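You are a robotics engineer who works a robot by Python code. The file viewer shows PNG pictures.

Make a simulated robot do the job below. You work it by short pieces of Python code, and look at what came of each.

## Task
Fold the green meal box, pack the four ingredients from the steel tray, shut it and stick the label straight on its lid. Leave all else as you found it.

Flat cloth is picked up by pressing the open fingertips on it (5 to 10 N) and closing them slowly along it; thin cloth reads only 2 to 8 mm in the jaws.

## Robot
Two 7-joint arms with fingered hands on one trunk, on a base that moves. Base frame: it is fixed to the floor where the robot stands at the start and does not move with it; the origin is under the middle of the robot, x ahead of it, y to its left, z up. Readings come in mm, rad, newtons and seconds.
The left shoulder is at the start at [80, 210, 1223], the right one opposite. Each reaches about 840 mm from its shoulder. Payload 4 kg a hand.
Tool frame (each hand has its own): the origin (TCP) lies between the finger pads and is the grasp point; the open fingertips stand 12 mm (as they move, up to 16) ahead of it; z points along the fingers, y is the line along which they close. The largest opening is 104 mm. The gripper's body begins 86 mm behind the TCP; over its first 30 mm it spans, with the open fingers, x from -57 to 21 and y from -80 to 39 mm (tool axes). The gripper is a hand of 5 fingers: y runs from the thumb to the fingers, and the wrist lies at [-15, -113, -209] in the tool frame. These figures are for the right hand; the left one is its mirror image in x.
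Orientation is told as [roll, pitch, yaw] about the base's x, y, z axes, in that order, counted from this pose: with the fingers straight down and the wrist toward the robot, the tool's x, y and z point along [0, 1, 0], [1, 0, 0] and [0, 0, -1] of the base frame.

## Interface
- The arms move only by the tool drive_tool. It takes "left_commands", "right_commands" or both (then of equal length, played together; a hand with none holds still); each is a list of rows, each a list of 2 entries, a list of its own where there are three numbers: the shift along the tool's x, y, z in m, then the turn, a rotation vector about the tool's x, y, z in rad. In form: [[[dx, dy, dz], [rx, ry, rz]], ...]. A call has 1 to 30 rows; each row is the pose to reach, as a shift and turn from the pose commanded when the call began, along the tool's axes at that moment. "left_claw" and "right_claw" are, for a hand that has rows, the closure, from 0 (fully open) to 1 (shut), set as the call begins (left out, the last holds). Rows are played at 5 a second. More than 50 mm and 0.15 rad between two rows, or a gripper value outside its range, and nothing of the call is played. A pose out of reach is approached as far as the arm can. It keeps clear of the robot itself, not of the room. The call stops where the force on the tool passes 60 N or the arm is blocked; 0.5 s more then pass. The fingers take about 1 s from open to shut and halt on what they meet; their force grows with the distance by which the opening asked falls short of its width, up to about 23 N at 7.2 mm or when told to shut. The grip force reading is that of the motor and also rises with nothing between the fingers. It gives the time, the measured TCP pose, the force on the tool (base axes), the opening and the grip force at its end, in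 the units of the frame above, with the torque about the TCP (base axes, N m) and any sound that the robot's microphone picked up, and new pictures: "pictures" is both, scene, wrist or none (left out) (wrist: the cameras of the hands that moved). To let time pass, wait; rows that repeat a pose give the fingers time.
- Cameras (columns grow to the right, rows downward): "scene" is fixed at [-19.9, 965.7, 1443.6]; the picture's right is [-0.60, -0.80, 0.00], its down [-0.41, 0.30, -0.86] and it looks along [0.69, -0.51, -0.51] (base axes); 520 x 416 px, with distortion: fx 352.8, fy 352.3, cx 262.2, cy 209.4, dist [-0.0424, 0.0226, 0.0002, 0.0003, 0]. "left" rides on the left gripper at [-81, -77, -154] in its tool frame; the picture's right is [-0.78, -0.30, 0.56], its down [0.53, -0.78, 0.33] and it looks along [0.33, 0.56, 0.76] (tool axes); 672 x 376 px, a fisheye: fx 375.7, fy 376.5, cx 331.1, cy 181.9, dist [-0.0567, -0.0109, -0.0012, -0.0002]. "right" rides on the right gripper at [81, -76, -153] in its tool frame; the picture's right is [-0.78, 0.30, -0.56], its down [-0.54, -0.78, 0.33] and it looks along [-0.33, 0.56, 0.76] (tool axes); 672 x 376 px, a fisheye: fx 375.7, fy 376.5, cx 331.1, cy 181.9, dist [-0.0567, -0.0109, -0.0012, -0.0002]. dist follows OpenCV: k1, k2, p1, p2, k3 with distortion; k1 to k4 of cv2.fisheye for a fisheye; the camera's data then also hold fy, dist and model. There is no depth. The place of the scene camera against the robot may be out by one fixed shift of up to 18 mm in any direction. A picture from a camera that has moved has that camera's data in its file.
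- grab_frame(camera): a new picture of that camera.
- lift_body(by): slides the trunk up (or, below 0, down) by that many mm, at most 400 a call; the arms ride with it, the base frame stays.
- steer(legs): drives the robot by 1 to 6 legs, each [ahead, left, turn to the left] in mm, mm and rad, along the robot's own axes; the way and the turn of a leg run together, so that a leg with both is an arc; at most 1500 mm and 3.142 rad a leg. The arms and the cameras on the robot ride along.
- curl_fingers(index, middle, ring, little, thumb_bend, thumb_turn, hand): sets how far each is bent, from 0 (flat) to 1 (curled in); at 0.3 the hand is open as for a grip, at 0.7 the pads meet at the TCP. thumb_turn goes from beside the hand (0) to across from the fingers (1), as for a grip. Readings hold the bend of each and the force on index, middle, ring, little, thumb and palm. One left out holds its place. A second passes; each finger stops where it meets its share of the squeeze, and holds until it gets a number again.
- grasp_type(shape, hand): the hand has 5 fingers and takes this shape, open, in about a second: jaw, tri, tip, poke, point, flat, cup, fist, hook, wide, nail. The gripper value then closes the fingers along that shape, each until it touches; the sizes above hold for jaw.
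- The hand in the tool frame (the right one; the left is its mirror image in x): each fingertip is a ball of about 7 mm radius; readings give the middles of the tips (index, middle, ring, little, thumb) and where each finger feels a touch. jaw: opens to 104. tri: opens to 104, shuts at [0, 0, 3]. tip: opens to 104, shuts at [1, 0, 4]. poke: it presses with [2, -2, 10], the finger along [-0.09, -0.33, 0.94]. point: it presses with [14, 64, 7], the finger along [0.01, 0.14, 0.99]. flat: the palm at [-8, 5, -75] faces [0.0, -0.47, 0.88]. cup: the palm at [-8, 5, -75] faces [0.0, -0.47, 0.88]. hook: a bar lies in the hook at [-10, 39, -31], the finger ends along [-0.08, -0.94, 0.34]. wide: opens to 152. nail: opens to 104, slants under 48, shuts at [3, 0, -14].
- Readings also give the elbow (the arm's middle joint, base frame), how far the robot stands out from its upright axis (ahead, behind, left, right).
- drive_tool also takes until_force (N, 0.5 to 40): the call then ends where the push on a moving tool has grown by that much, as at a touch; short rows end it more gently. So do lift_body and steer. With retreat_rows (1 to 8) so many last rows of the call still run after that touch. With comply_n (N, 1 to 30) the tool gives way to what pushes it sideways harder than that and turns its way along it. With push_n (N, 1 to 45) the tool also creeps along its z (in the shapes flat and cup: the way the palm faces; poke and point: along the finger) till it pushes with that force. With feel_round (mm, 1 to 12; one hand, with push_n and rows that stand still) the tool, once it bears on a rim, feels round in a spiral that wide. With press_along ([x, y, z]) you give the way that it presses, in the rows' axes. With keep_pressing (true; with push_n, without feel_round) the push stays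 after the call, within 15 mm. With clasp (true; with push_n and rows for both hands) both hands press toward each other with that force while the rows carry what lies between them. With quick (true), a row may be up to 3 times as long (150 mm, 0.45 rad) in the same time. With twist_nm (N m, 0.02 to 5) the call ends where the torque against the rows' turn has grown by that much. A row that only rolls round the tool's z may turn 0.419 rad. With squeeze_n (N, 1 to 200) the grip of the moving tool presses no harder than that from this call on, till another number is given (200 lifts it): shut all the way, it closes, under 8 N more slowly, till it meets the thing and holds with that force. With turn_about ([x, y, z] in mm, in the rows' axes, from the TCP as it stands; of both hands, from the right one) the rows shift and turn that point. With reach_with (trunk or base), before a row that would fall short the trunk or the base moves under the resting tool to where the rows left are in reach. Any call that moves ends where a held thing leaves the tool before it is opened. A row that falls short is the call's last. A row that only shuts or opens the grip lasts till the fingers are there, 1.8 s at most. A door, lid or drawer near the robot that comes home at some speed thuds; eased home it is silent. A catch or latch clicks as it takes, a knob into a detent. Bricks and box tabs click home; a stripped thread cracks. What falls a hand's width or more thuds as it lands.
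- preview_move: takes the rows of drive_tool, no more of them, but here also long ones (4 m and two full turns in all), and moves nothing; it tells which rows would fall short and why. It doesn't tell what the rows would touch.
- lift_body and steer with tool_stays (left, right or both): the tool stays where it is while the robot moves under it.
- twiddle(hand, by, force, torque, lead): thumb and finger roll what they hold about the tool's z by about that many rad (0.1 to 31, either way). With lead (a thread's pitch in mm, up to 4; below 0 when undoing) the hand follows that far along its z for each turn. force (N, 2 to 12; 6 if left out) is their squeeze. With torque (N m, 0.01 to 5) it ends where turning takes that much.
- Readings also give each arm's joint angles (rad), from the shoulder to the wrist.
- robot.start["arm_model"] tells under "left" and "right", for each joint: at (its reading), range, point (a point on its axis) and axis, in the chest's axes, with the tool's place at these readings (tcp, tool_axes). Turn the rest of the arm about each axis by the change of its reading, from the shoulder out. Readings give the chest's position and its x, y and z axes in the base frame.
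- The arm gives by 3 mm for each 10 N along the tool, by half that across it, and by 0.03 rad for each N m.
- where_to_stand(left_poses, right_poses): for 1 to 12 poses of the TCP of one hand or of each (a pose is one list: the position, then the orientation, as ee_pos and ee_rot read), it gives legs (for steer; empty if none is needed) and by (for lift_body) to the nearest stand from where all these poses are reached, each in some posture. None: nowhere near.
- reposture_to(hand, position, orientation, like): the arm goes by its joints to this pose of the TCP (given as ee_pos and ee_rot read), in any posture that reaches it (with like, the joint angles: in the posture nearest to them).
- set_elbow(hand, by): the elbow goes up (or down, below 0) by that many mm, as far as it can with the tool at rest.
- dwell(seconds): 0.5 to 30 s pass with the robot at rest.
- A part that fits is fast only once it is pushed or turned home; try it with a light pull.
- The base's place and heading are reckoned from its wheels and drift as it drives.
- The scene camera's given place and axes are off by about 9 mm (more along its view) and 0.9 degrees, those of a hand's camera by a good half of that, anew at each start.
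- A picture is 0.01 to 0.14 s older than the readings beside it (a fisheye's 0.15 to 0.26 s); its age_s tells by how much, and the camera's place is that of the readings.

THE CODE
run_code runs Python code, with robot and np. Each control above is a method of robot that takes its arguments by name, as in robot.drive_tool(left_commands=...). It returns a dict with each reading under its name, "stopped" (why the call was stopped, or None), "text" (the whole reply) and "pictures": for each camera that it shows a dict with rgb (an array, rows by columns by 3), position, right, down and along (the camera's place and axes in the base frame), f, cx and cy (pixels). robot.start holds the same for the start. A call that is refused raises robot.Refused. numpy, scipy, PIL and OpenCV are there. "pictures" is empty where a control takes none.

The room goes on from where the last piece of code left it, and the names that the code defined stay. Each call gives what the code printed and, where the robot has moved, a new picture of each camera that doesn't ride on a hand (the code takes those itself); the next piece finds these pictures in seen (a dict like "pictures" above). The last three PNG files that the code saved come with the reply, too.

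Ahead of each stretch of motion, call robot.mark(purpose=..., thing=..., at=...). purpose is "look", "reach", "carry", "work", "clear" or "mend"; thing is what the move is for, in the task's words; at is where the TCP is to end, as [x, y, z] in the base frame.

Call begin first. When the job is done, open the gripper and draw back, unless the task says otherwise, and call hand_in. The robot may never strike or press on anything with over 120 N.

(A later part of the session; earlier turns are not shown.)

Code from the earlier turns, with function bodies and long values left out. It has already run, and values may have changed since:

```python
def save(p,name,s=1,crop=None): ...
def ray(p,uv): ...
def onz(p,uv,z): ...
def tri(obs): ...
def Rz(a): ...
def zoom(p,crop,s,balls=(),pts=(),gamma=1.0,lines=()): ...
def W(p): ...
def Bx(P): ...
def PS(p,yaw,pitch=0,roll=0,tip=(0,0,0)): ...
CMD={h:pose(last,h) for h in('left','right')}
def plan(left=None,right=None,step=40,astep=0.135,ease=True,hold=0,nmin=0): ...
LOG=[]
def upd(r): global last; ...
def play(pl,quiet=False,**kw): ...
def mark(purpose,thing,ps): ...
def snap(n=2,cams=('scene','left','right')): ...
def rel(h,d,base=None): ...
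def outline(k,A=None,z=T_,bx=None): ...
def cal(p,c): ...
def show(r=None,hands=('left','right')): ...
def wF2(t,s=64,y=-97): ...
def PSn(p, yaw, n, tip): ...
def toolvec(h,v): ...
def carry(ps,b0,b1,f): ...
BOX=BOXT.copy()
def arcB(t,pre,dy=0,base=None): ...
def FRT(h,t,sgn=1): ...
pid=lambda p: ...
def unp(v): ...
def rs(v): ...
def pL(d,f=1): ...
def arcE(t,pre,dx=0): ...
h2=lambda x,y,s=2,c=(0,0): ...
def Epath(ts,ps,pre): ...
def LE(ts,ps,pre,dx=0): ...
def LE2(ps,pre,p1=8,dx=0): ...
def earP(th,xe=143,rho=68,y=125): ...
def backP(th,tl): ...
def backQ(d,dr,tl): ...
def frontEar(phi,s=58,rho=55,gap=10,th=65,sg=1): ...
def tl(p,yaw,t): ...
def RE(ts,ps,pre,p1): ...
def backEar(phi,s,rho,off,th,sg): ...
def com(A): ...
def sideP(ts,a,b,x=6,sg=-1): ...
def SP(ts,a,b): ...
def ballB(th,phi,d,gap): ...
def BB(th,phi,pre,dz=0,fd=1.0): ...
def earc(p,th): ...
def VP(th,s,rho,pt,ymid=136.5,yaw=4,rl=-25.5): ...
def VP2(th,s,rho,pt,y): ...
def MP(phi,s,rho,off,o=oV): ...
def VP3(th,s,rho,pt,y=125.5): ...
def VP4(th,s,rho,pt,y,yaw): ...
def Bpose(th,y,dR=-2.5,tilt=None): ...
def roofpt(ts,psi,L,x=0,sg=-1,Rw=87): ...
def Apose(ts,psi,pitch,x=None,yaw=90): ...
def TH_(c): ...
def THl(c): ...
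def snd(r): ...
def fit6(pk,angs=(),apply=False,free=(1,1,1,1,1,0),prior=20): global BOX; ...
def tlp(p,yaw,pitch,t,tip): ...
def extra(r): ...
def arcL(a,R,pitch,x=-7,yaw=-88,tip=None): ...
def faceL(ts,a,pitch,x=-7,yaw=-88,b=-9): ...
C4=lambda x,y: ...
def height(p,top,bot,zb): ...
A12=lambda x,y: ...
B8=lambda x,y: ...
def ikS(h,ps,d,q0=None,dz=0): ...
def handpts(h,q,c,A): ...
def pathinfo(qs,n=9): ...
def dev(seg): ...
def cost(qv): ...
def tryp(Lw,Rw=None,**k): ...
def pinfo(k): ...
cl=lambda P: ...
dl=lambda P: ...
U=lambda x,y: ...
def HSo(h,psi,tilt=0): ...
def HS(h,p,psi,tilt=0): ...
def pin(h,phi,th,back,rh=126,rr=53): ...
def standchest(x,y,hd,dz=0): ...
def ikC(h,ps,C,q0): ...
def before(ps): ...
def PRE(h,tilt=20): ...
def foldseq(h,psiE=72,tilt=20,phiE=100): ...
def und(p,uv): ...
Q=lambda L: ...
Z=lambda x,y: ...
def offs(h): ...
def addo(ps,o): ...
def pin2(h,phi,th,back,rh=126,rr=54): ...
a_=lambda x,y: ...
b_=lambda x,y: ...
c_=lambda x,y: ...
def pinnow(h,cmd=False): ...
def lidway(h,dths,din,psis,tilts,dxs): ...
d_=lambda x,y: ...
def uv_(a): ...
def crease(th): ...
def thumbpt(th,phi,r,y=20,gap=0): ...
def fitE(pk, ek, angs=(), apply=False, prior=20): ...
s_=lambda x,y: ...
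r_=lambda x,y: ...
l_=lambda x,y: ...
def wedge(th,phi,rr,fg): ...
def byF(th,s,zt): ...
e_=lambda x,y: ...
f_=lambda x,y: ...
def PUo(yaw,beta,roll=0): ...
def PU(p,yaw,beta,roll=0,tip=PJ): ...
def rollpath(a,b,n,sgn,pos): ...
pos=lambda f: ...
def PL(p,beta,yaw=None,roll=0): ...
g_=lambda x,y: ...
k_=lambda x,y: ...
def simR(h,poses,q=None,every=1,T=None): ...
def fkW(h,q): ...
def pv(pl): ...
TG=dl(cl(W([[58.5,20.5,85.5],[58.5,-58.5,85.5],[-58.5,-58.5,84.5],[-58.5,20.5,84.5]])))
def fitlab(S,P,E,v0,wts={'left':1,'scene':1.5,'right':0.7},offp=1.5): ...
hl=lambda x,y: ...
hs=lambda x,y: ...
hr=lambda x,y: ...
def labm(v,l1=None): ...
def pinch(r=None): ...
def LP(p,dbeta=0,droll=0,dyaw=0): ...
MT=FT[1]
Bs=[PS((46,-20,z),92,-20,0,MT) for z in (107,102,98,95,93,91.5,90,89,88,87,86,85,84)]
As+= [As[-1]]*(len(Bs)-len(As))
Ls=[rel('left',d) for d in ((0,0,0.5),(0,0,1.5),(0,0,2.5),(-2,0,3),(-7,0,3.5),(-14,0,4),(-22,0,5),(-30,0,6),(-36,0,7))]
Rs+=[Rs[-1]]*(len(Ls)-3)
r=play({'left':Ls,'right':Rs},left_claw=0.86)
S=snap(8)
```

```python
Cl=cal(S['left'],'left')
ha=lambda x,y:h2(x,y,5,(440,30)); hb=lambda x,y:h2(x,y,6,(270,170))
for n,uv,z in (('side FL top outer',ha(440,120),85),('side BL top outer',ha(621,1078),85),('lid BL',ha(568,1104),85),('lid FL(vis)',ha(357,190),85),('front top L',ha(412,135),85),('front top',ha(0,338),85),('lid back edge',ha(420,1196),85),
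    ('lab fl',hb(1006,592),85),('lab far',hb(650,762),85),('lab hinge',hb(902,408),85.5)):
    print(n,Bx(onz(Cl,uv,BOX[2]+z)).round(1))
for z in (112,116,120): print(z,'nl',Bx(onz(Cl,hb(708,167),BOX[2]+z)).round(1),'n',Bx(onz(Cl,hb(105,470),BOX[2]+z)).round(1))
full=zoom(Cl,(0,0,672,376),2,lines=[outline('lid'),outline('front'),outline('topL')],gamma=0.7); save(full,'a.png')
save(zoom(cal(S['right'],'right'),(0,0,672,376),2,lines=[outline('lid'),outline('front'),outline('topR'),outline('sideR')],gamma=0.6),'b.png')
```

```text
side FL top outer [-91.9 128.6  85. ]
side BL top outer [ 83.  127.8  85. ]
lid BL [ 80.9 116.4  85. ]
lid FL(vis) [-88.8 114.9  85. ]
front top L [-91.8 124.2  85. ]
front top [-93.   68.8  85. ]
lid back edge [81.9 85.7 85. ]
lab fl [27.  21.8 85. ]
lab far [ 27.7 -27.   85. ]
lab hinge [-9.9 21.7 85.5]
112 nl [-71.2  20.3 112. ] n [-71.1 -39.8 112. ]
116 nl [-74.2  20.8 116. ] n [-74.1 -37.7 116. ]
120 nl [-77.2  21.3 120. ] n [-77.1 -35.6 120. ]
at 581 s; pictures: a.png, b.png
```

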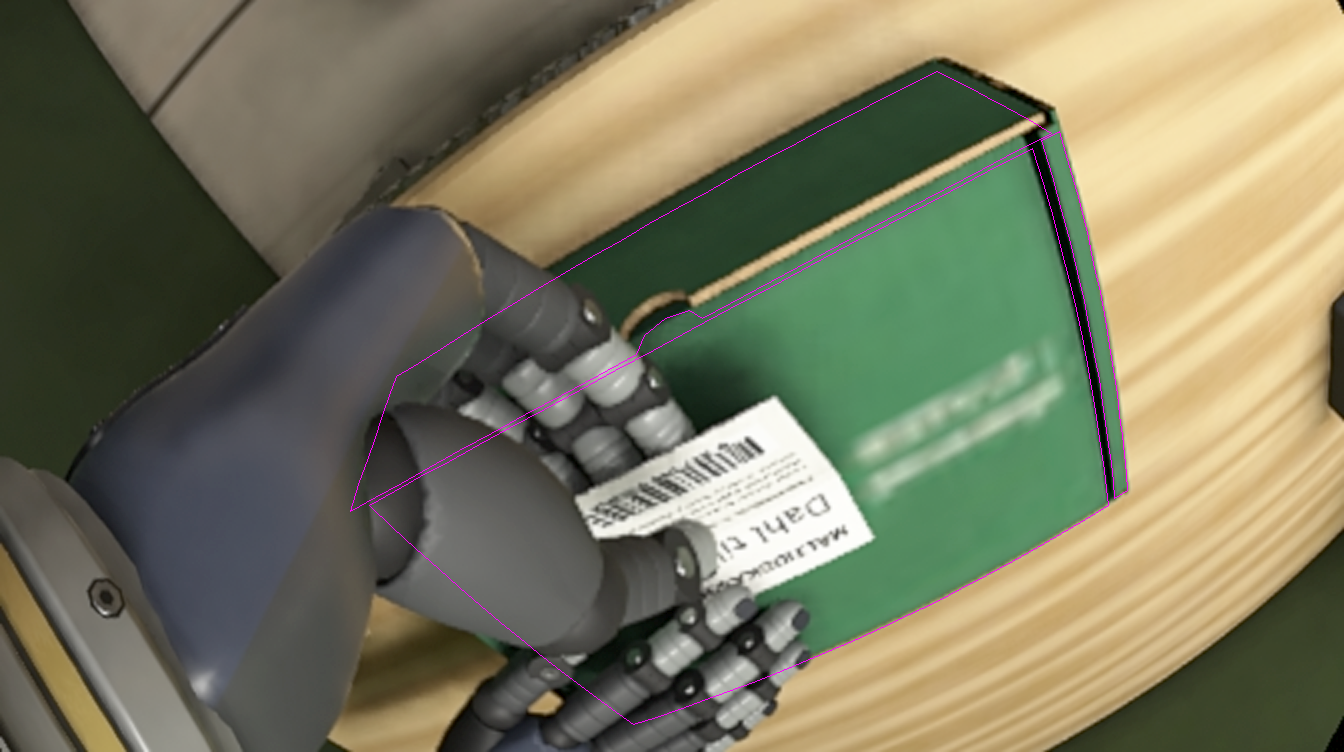

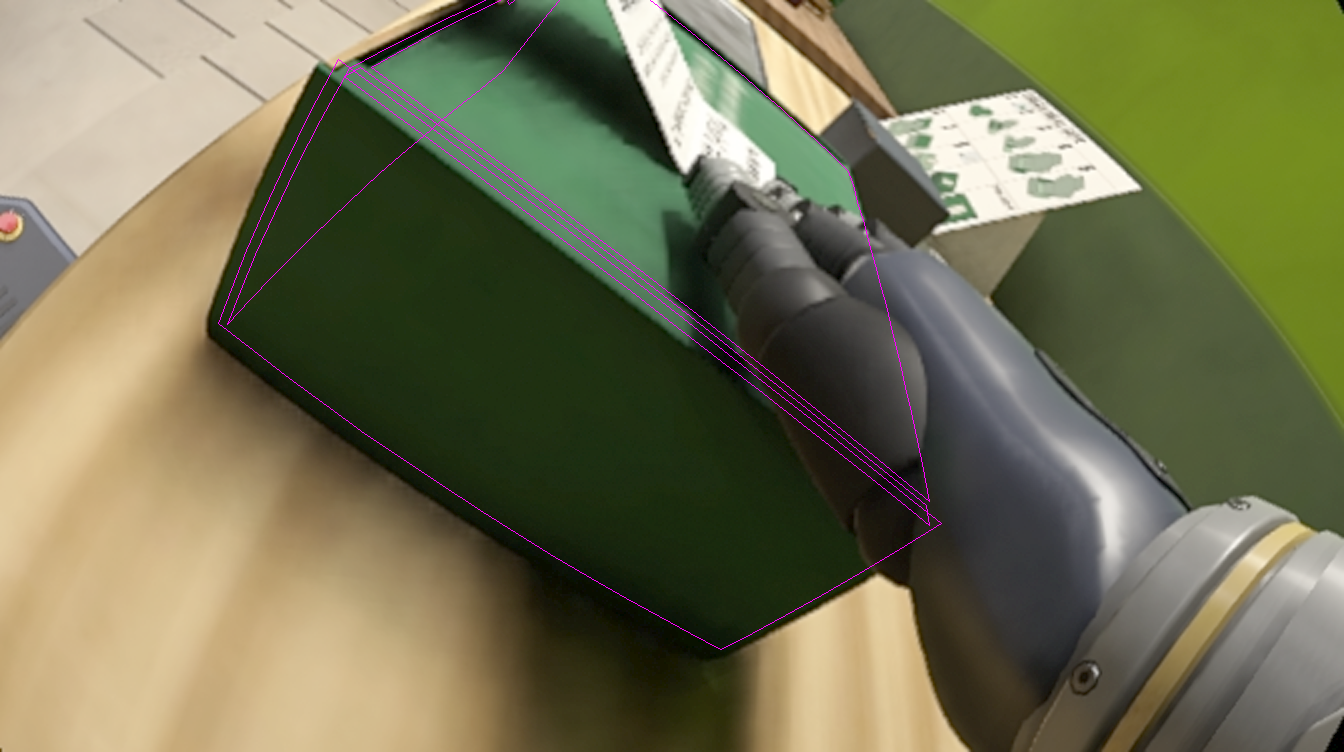

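```python
o=W([-4.4,0,0]); BOX[0]=o[0]; BOX[1]=o[1]
r=upd(robot.dwell(seconds=2)); show(r)
print([l for l in r['text'].split('\n') if 'mean' in l or 'sound' in l])
```

```text
t 583.5 stopped None []
  left tcp [-65.8 -15.6 125.6] ypr [-177.3   64.7   -7.4] err [-2.1  1.5 -1.4] F [ 0.1 -0.8  0. ] open 14.3 ff [0.1, 0.4, 0.0, 0.0, 0.1, 0.1]
     tips [[-69.9, -8.9, 112.1], [-67.4, -24.9, 111.0], [-66.9, -43.8, 110.1], [-76.7, -60.9, 113.0], [-57.1, -14.8, 137.8]] q [-0.161, 0.7, -1.045, 1.658, 0.113, -1.99, -1.756] elbow [-222.  208.  188.]
     mean F [ 0.24 -0.35 -0.03]
   touches left [(1, [-64.6, -26.6, 116.3], 'off', [2.9, -1.8, 5.3])]
  right tcp [  43.5 -113.7   32.5] ypr [ 92.5 -21.1  -0.7] err [ 0.7 -1.2  2.1] F [-1.9  0.8  6.8] open 0.0 ff [0.7, 5.2, 1.3, 0.0, 0.1, 0.0]
     tips [[27.2, -32.8, 91.0], [50.0, -21.9, 90.0], [72.7, -30.0, 90.6], [95.4, -55.0, 93.3], [1.8, -78.1, 95.8]] q [0.037, 0.876, 0.319, 0.565, 0.716, -1.759, -1.888] elbow [-225. -202.  212.]
     mean F [-2.19  0.25  6.66]
   touches right [(0, [27.4, -32.5, 84.9], 'off', [0.3, 0.2, -6.1]), (1, [50.2, -21.1, 84.1], 'off', [0.2, 0.8, -5.9]), (2, [72.5, -29.6, 85.1], 'off', [-0.1, 0.4, -5.4])]
['left_mean force: [0.33, -0.27, -0.03]', 'right_mean force: [-2.17, -0.39, 6.66]']
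at 583 s; pictures: scene
```

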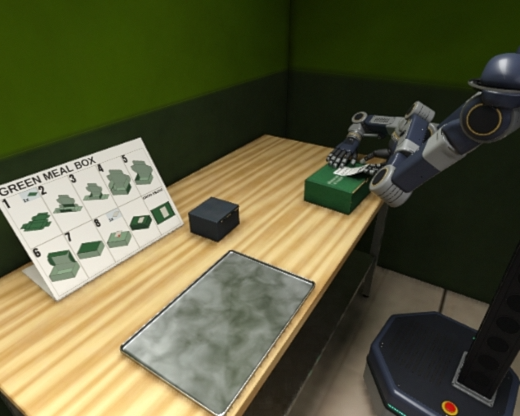

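```python
G=rel('left',(9,-0.5,-4))
mark('mend','label',G)
r=play(plan(left=[G],step=3),until_force=4)
S=snap(4,('left','right'))
save(zoom(S['left'],(270,170,470,320),5),'a.png'); save(zoom(S['right'],(250,0,450,120),5),'b.png')
Cl=cal(S['left'],'left')
```

```text
t 585.0 stopped None []
  left tcp [-55.6 -16.3 123.1] ypr [-177.3   64.7   -7.4] err [-0.9  1.3  0.1] F [-0.   0.5  0. ] open 14.3 ff [0.0, 0.5, 0.0, 0.0, 0.0, 0.0]
     tips [[-59.7, -9.6, 109.6], [-57.5, -27.6, 109.1], [-56.6, -44.5, 107.6], [-66.4, -61.6, 110.5], [-46.9, -15.5, 135.3]] q [-0.154, 0.709, -1.038, 1.63, 0.119, -1.963, -1.77] elbow [-219.  207.  188.]
   touches left [(1, [-48.3, -29.6, 106.6], 'off', [9.2, -2.0, -2.5])]
at 585 s; pictures: scene, a.png, b.png
```

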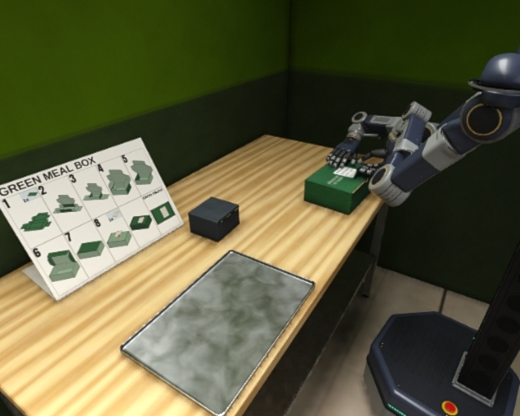

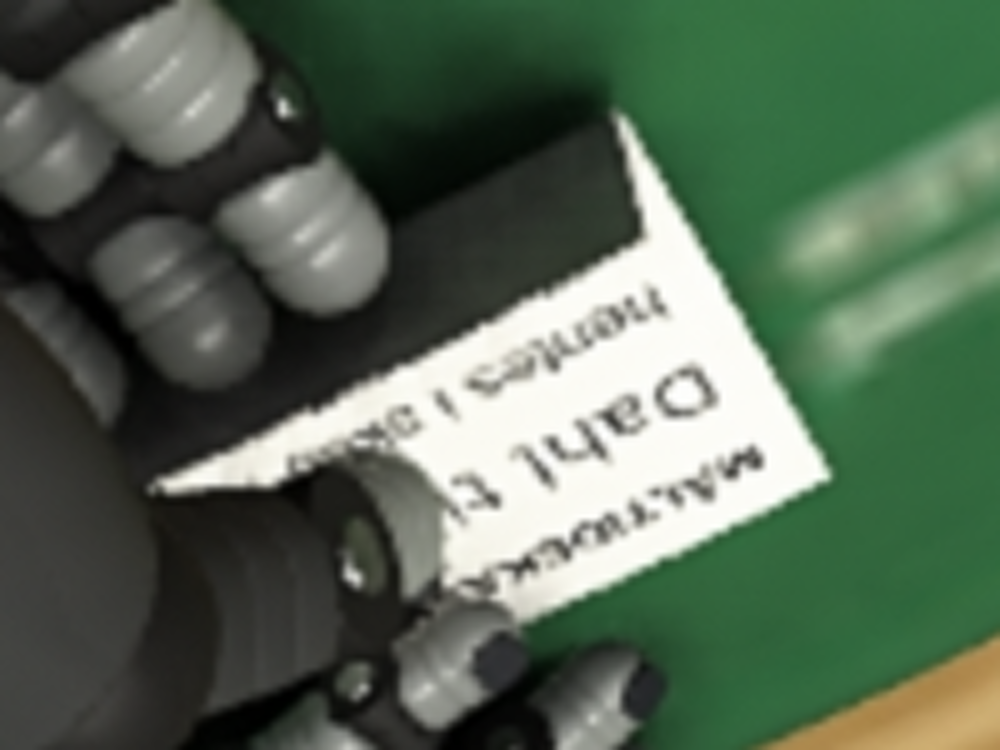

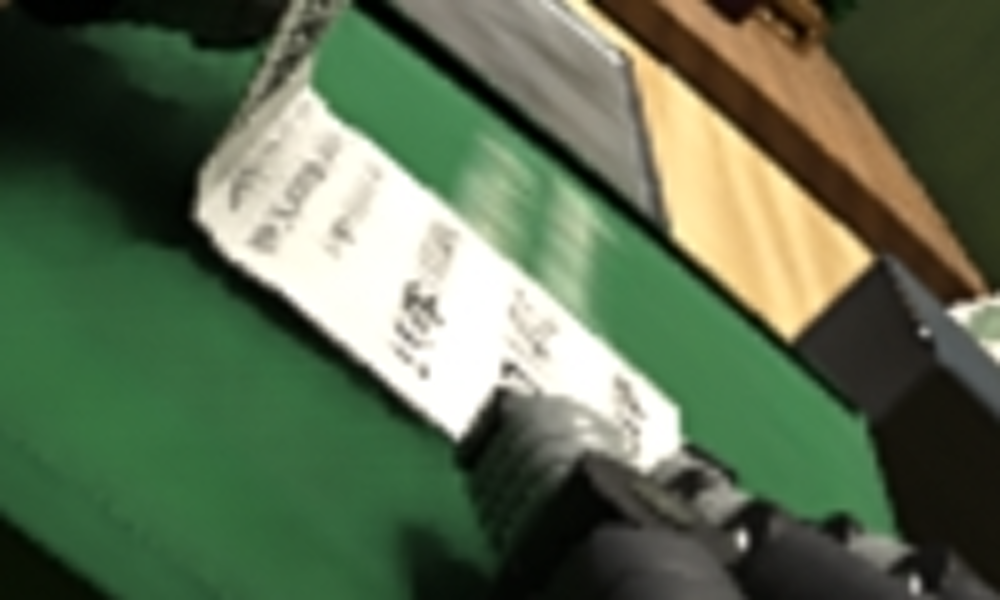

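```python
S=snap(8)
Cl=cal(S['left'],'left'); Cr=cal(S['right'],'right'); Cs=cal(S['scene'],'scene')
save(zoom(S['left'],(280,170,460,310),7,gamma=0.7),'a.png'); save(zoom(S['right'],(270,0,400,100),9,gamma=0.8),'b.png'); save(zoom(S['scene'],(325,150,385,190),18),'c.png')
h5=lambda x,y:h2(x,y,5,(270,170)); g5=lambda x,y:h2(x,y,5,(250,0))
X,e=tri([(Cl,h5(612,110)),(Cr,g5(310,88))]); print('h1 left',Bx(X).round(1),e)
X,e=tri([(Cl,h5(831,478)),(Cr,g5(680,408))]); print('far left',Bx(X).round(1),e)
o=Bx(Cl['position'])
for n,uv in (('h1',h5(612,110)),('nl',h5(645,237)),('fl',h5(831,478))):
    d=ray(Cl,uv)@Rz(BOX[3]); print(n,[(o+d*(y-o[1])/d[1]).round(1).tolist() for y in (21,22)],[(o+d*(z-o[2])/d[2]).round(1).tolist() for z in (85,90,120)])
```

```text
h1 left [-40.4  20.9  84.8] [0.7, 0.7]
far left [35.5 22.1 83.7] [1.4, 1.4]
h1 [[-39.5, 21.0, 84.8], [-46.6, 22.0, 94.4]] [[-39.6, 21.0, 85.0], [-43.3, 21.5, 90.0], [-65.3, 24.6, 120.0]]
nl [[-48.7, 21.0, 118.7], [-55.3, 22.0, 126.5]] [[-20.2, 16.7, 85.0], [-24.4, 17.3, 90.0], [-49.7, 21.2, 120.0]]
fl [[49.8, 21.0, 73.3], [37.8, 22.0, 83.6]] [[36.2, 22.1, 85.0], [30.4, 22.6, 90.0], [-4.6, 25.5, 120.0]]
at 585 s; pictures: a.png, b.png, c.png
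```

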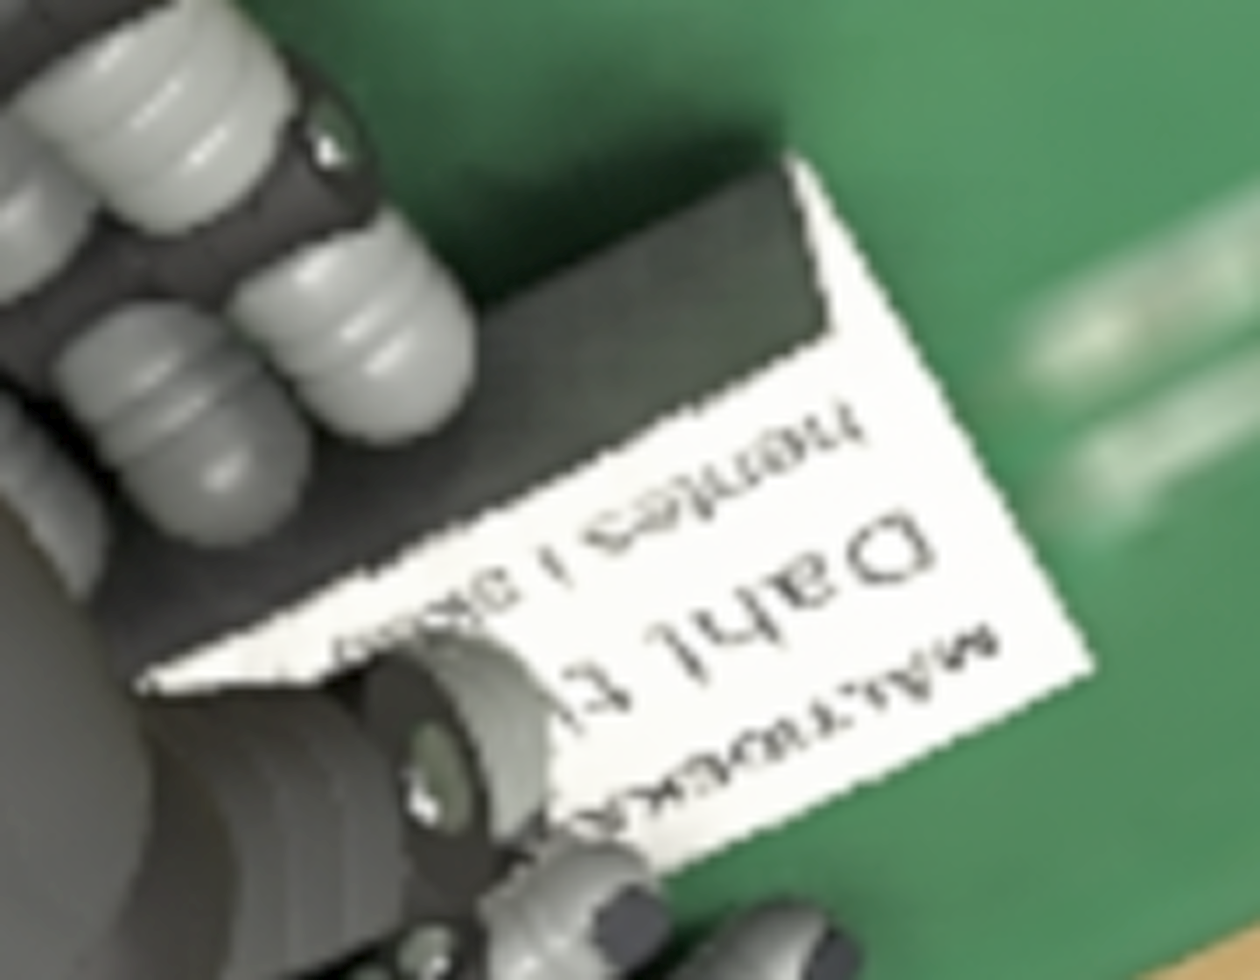

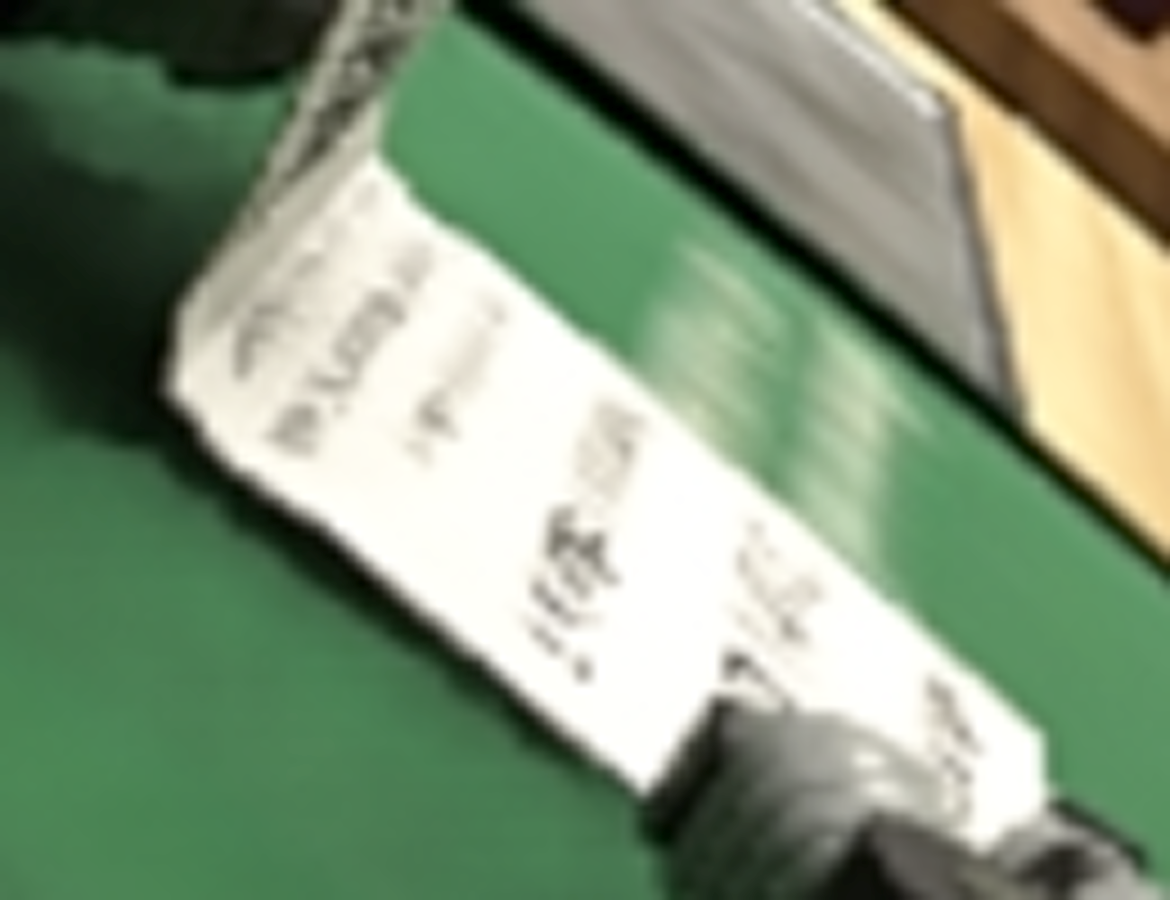

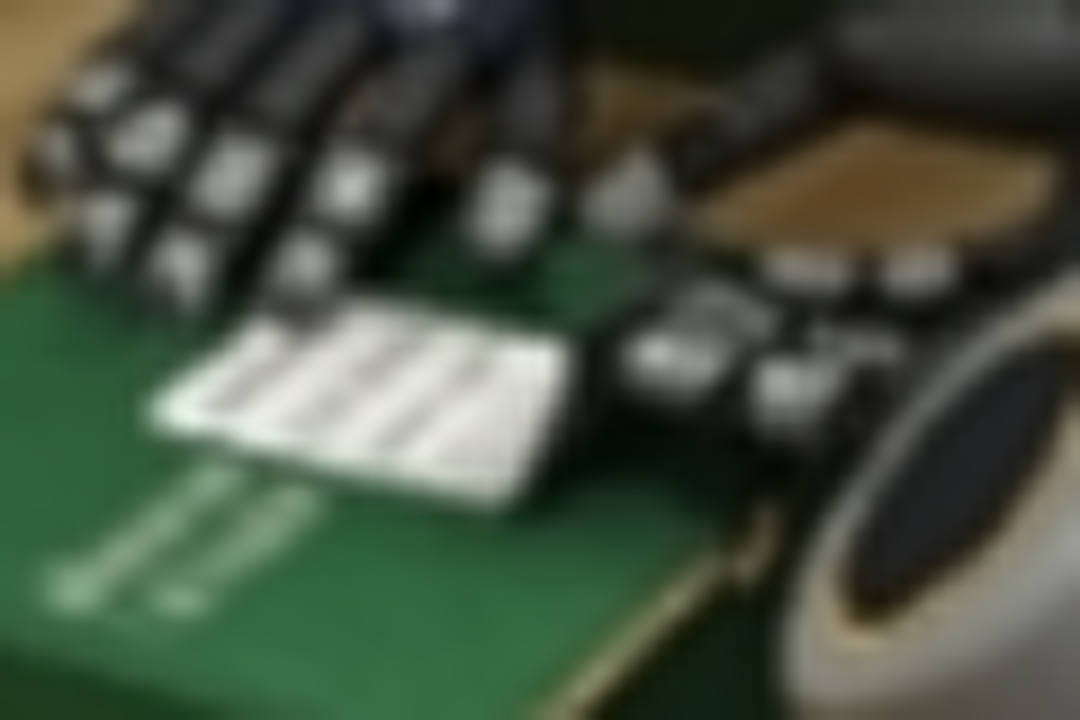

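```python
save(zoom(Cl,(300,0,620,340),3,lines=[outline('lid'),outline('topL'),outline('front')],gamma=0.8),'a.png')
save(zoom(Cl,(400,220,600,340),6,gamma=0.8),'b.png')
save(zoom(Cl,(320,20,560,160),5,gamma=0.8),'c.png')
```

```text
at 585 s; pictures: a.png, b.png, c.png
```

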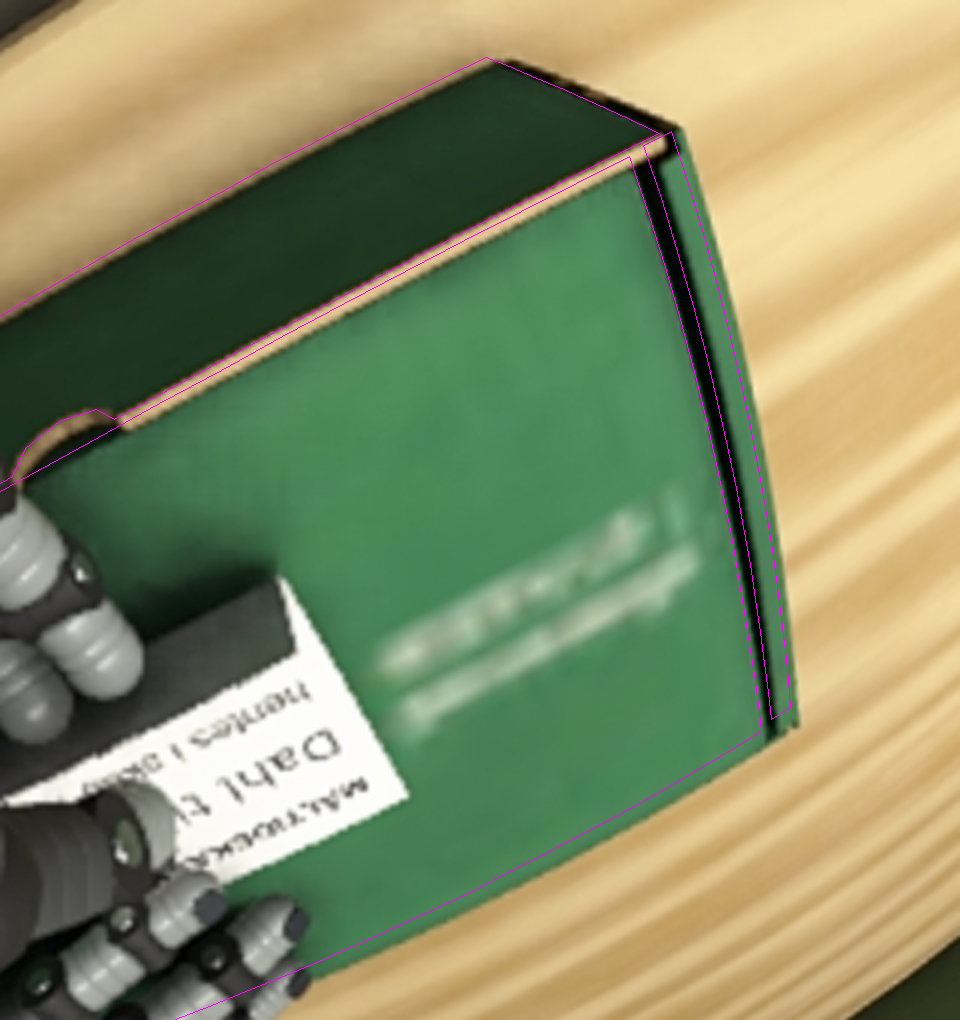

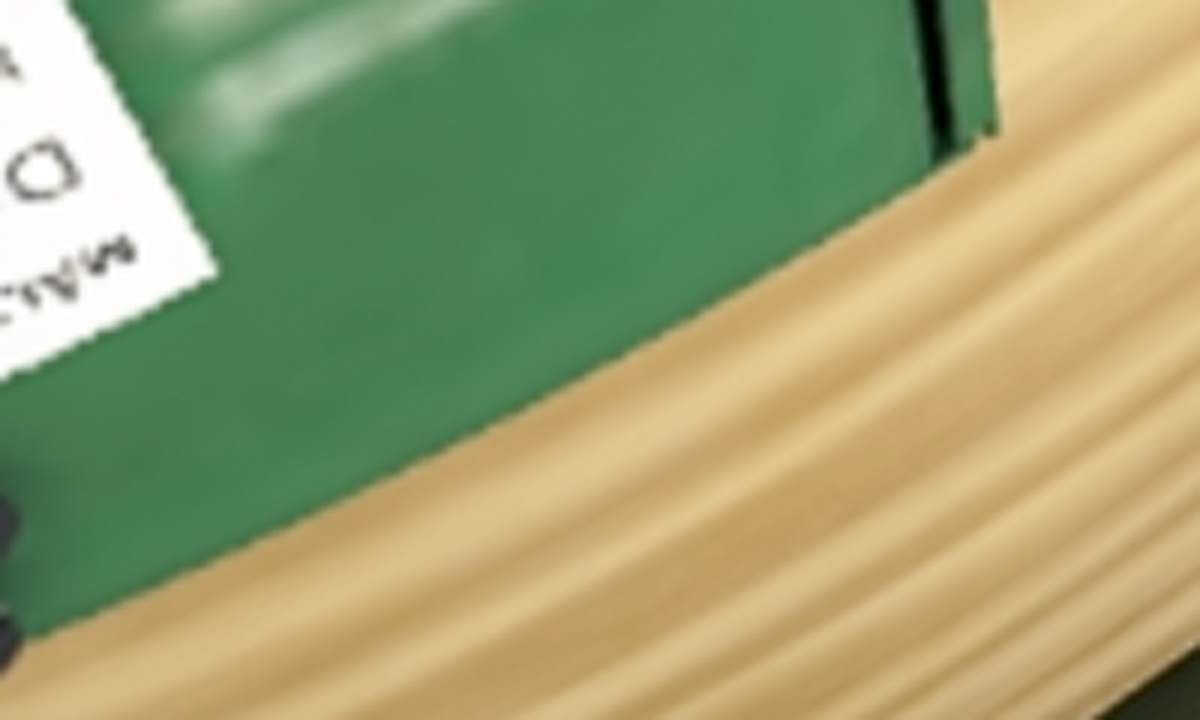

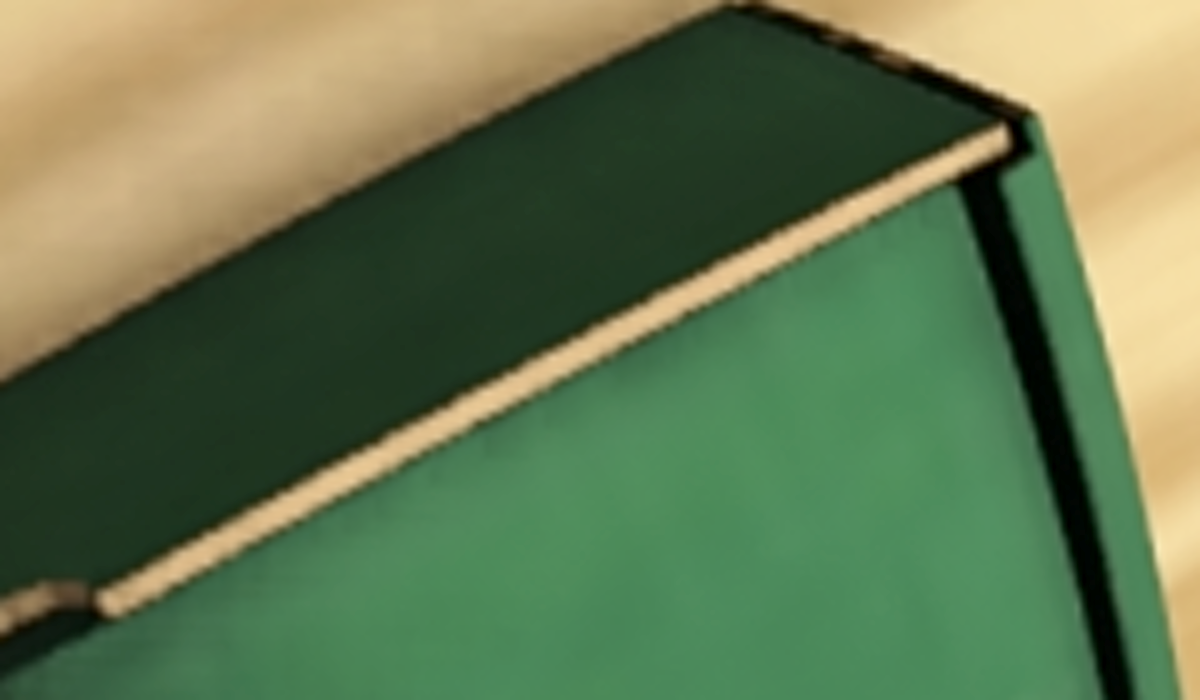

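```python
b6=lambda x,y:h2(x,y,6,(400,220)); c5=lambda x,y:h2(x,y,5,(320,20))
for n,uvs,z in (('back edge',[b6(935,172),b6(520,410),b6(30,642)],85.5),('label far',[b6(219,272),b6(0,380),h2(660,880,7,(280,170))],85),('front inner',[c5(1012,147),c5(120,620)],85),('front outer',[c5(1003,120),c5(100,596)],85),('h1',[h2(795,150,7,(280,170))],85)):
    print(n,[Bx(onz(Cl,uv,BOX[2]+z)).round(1).tolist()[:2] for uv in uvs])
for e in LOG[-12:]:
    if 'left_bend' in e: print(e['time_s'],e['left_bend'],e.get('left_shape'),e['left_opening'],e['left_finger forces'])
```

```text
back edge [[91.6, 118.0], [91.8, 49.9], [92.1, -25.2]]
label far [[36.0, 22.4], [36.7, -7.0], [37.5, -28.3]]
front inner [[-82.0, 125.2], [-81.6, 12.1]]
front outer [[-85.4, 125.2], [-85.2, 11.7]]
h1 [[-39.7, 21.8]]
555.5 [0.71, 0.7, 0.67, 0.7, 0.7, 1.0] fingers 0.0 [6.0, 5.7, 0.0, 0.1, 8.5, 0.1]
556.6 [0.71, 0.7, 0.67, 0.68, 0.7, 1.0] fingers 0.0 [6.0, 5.7, 0.0, 0.1, 9.4, 0.0]
558.8 [0.71, 0.7, 0.67, 0.63, 0.7, 1.0] fingers 0.0 [5.7, 3.2, 0.0, 0.0, 8.9, 0.0]
561.3 [0.71, 0.7, 0.67, 0.63, 0.7, 1.0] fingers 0.0 [5.6, 3.1, 0.1, 0.0, 9.0, 0.0]
562.2 [0.71, 0.7, 0.67, 0.63, 0.7, 1.0] fingers 0.0 [5.8, 3.1, 0.0, 0.0, 9.0, 0.0]
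569.6 [0.71, 0.7, 0.67, 0.63, 0.7, 1.0] fingers 0.0 [5.6, 3.0, 0.0, 0.0, 9.1, 0.0]
571.7 [0.71, 0.7, 0.67, 0.63, 0.7, 1.0] fingers 0.0 [5.6, 3.1, 0.0, 0.1, 9.1, 0.0]
574.9 [0.71, 0.7, 0.67, 0.63, 0.7, 1.0] fingers 0.0 [5.6, 3.1, 0.1, 0.0, 9.1, 0.0]
578.4 [0.71, 0.7, 0.67, 0.63, 0.7, 1.0] fingers 0.0 [5.9, 3.2, 0.1, 0.0, 9.0, 0.0]
581.5 [0.64, 0.65, 0.64, 0.64, 0.65, 1.0] jaw 14.4 [0.1, 0.6, 0.0, 0.0, 0.0, 0.1]
583.5 [0.64, 0.65, 0.64, 0.64, 0.65, 1.0] jaw 14.3 [0.1, 0.4, 0.0, 0.0, 0.1, 0.1]
585.0 [0.65, 0.65, 0.64, 0.64, 0.65, 1.0] jaw 14.3 [0.0, 0.5, 0.0, 0.0, 0.0, 0.0]
at 585 s; pictures: none, as the robot has not moved
```

```python
G1=rel('left',(-1.5,0,2.5)); G=rel('left',(-7,0,4.5))
mark('mend','label',G)
r=play(plan(left=[G1,G],step=2.5))
S=snap(4,('left','right'))
save(zoom(S['left'],(270,170,470,320),5,gamma=0.8),'a.png'); save(zoom(S['right'],(250,0,450,120),5),'b.png')
```

```text
t 586.5 stopped None []
  left tcp [-61.9 -15.9 125.9] ypr [-177.3   64.9   -7.4] err [-0.1  1.6 -1.6] F [ 0.9  0.2 -0.1] open 13.3 ff [0.1, 0.1, 0.0, 0.0, 0.0, 0.0]
     tips [[-66.0, -9.3, 112.4], [-62.0, -27.1, 110.9], [-62.9, -44.2, 110.4], [-72.7, -61.3, 113.3], [-53.2, -15.2, 138.2]] q [-0.166, 0.709, -1.04, 1.649, 0.117, -1.986, -1.759] elbow [-221.  206.  184.]
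at 586 s; pictures: scene, a.png, b.png
```

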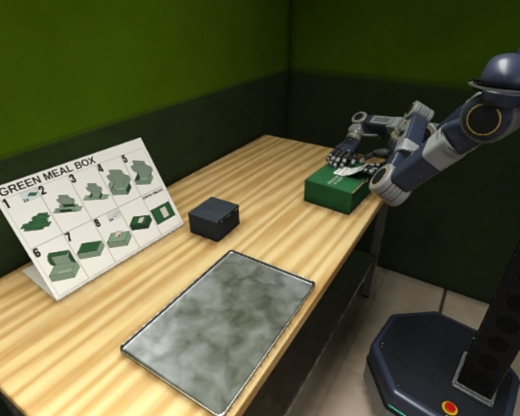

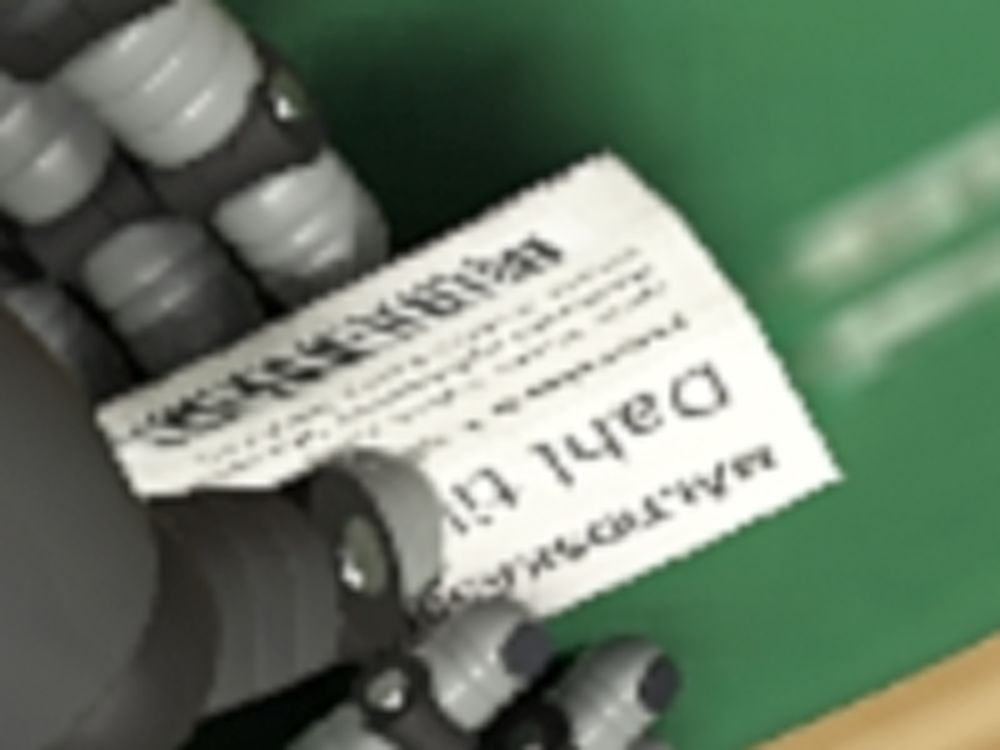

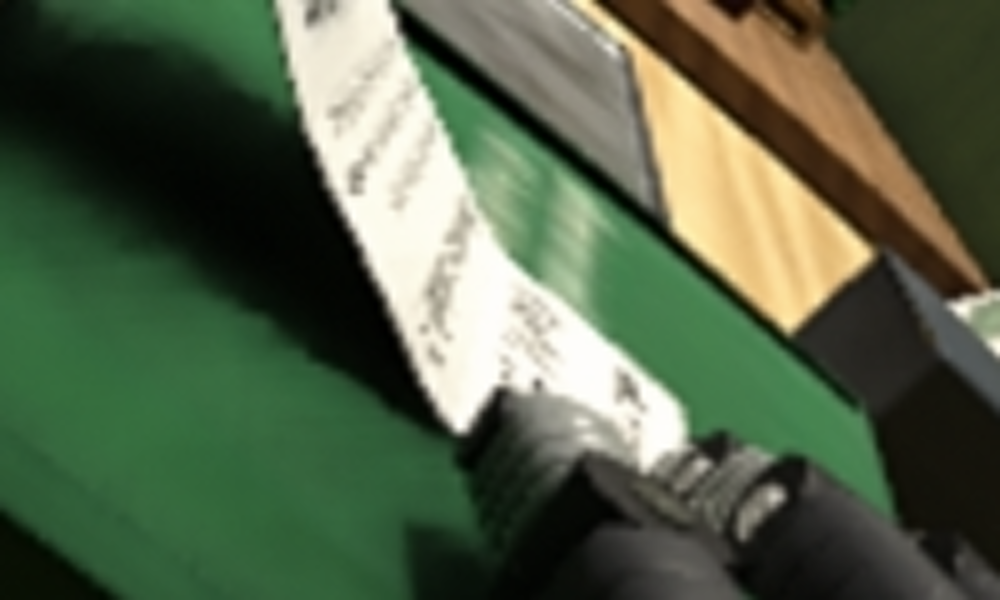

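```python
Cl=cal(S['left'],'left'); o=Bx(Cl['position'])
for n,uv in (('nl',h5(607,150)),('h1',h5(685,215)),('h2',h5(748,308))):
    d=ray(Cl,uv)@Rz(BOX[3]); print(n,[(o+d*(z-o[2])/d[2]).round(1).tolist() for z in (85,98,118,122)])
mark('mend','label',CMD['left'])
r=upd(robot.curl_fingers(index=0.8,middle=0.8,thumb_bend=0.8,hand='left')); show(r,['left']); print(r['left_bend'])
S=snap(4,('left','right'))
save(zoom(S['left'],(270,170,470,320),5,gamma=0.8),'a.png'); save(zoom(S['right'],(250,0,450,120),5),'b.png')
```

```text
nl [[-37.9, 16.6, 85.0], [-47.8, 18.1, 98.0], [-63.0, 20.6, 118.0], [-66.1, 21.0, 122.0]]
h1 [[-23.2, 20.8, 85.0], [-34.1, 22.1, 98.0], [-51.0, 24.1, 118.0], [-54.3, 24.4, 122.0]]
h2 [[-3.8, 22.0, 85.0], [-16.2, 23.2, 98.0], [-35.2, 25.0, 118.0], [-39.0, 25.4, 122.0]]
t 587.8 stopped None []
  left tcp [-61.  -15.6 124.6] ypr [-177.5   64.6   -7.6] err [ 0.7  2.  -2.9] F [ 1.9 -0.3 -0.1] open 0.3 ff [5.7, 5.3, 0.1, 0.0, 9.7, 0.0]
     tips [[-63.8, -9.9, 115.9], [-61.8, -26.4, 114.5], [-62.2, -43.8, 109.1], [-72.0, -60.9, 112.0], [-61.5, -14.8, 127.5]] q [-0.162, 0.707, -1.04, 1.648, 0.117, -1.986, -1.761] elbow [-219.  206.  186.]
     mean F [ 1.04 -0.13 -0.01]
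   touches left [(0, [-62.3, -9.7, 120.0], 'off', [1.5, 0.1, 4.1]), (1, [-60.1, -25.7, 120.2], 'off', [1.7, 0.7, 5.7]), (4, [-64.2, -13.7, 123.1], 'off', [-2.7, 1.1, -4.4])]
[0.7, 0.7, 0.64, 0.64, 0.68, 1.0]
at 588 s; pictures: scene, a.png, b.png
```

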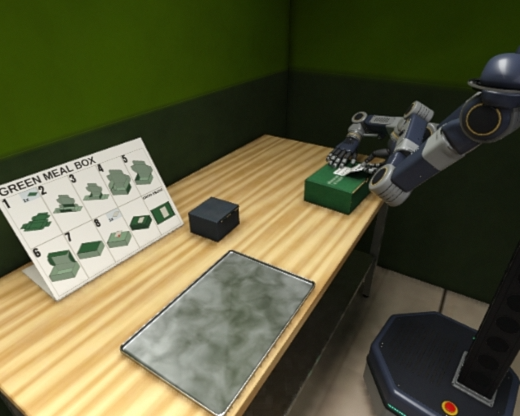

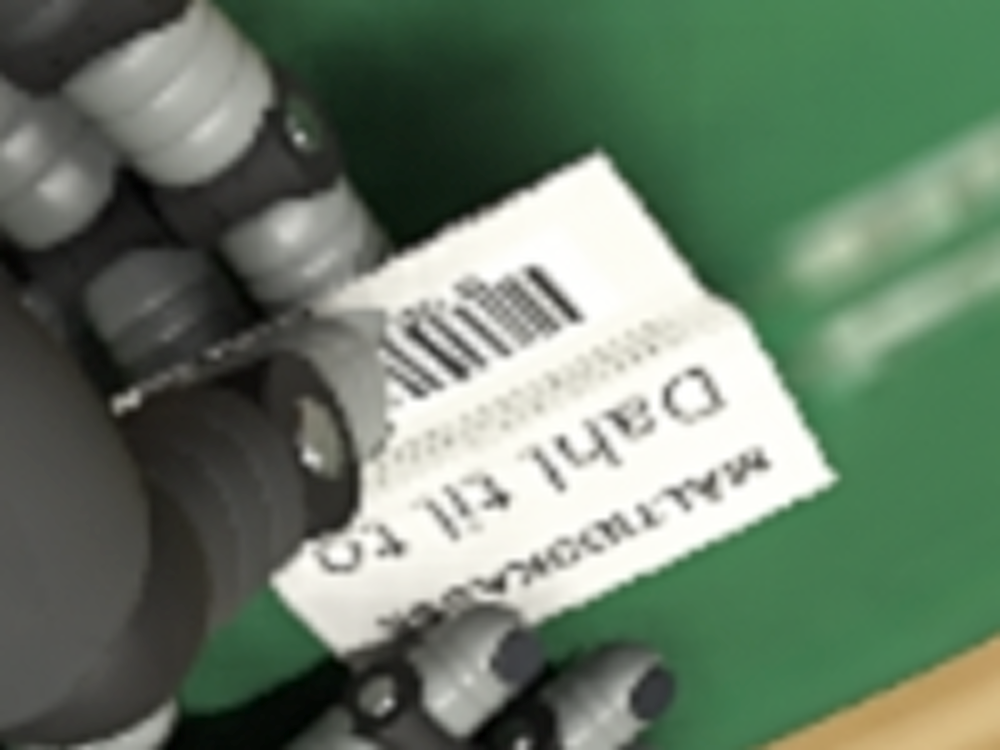

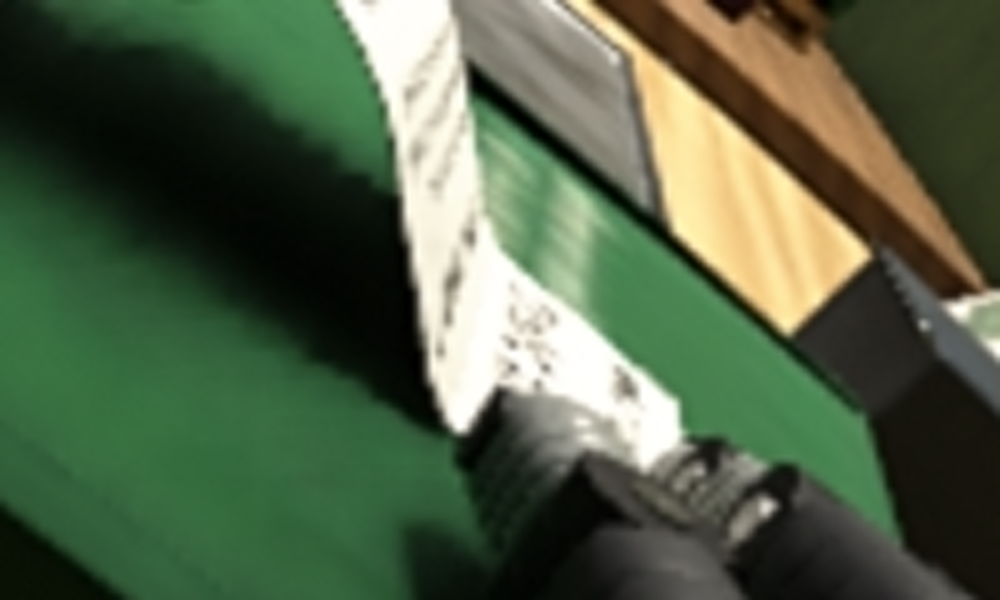

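```python
Rh=rel('right',(0,-48,2.5))
way=[rel('right',(0,0,12)),rel('right',(0,-10,16)),rel('right',(0,-40,16)),rel('right',(0,-48,11)),Rh]
pl_=plan(right=way,step=9); print(pv(pl_))
mark('mend','lid',Rh)
r=play(pl_); show(r,['left'])
S=snap(4,('left','right'))
save(zoom(S['left'],(270,170,470,320),5,gamma=0.8),'a.png'); save(zoom(S['right'],(250,0,450,120),5),'b.png')
```

```text
every row is in reach
t 590.1 stopped None []
  right tcp [  43.5 -159.9   32.5] ypr [ 92.4 -20.5  -0.4] err [ 0.7  0.6 -0.4] F [-0.4 -0.2  3.2] open 0.3 ff [0.6, 1.4, 1.2, 0.0, 0.0, 0.0]
     tips [[27.9, -78.6, 89.5], [48.9, -66.3, 90.0], [72.7, -76.2, 89.9], [95.6, -100.5, 92.4], [2.1, -123.6, 95.6]] q [0.141, 0.932, 0.297, 0.471, 0.684, -1.791, -1.953] elbow [-216. -231.  227.]
   touches right [(0, [27.8, -78.1, 83.5], 'off', [-0.1, 0.4, -6.0]), (1, [49.2, -65.8, 85.0], 'off', [0.2, 0.5, -4.9]), (2, [72.5, -75.6, 85.5], 'off', [-0.2, 0.6, -4.5])]
t 590.1 stopped None []
  left tcp [-61.9 -17.2 126.7] ypr [-177.4   64.6   -7.4] err [-0.2  0.4 -0.8] F [0.5 0.8 0.6] open 0.3 ff [5.5, 3.6, 0.0, 0.1, 9.6, 0.0]
     tips [[-64.8, -11.5, 117.9], [-62.1, -27.8, 118.1], [-63.1, -45.4, 111.2], [-72.9, -62.5, 114.2], [-62.2, -15.8, 128.7]] q [-0.164, 0.707, -1.04, 1.651, 0.117, -1.988, -1.758] elbow [-222.  207.  186.]
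   touches left [(0, [-64.0, -11.2, 122.7], 'off', [0.8, 0.3, 4.7]), (1, [-61.3, -27.6, 123.7], 'off', [0.9, 0.2, 5.7]), (4, [-63.7, -16.0, 123.8], 'off', [-1.5, -0.2, -4.8])]
at 590 s; pictures: scene, a.png, b.png
```

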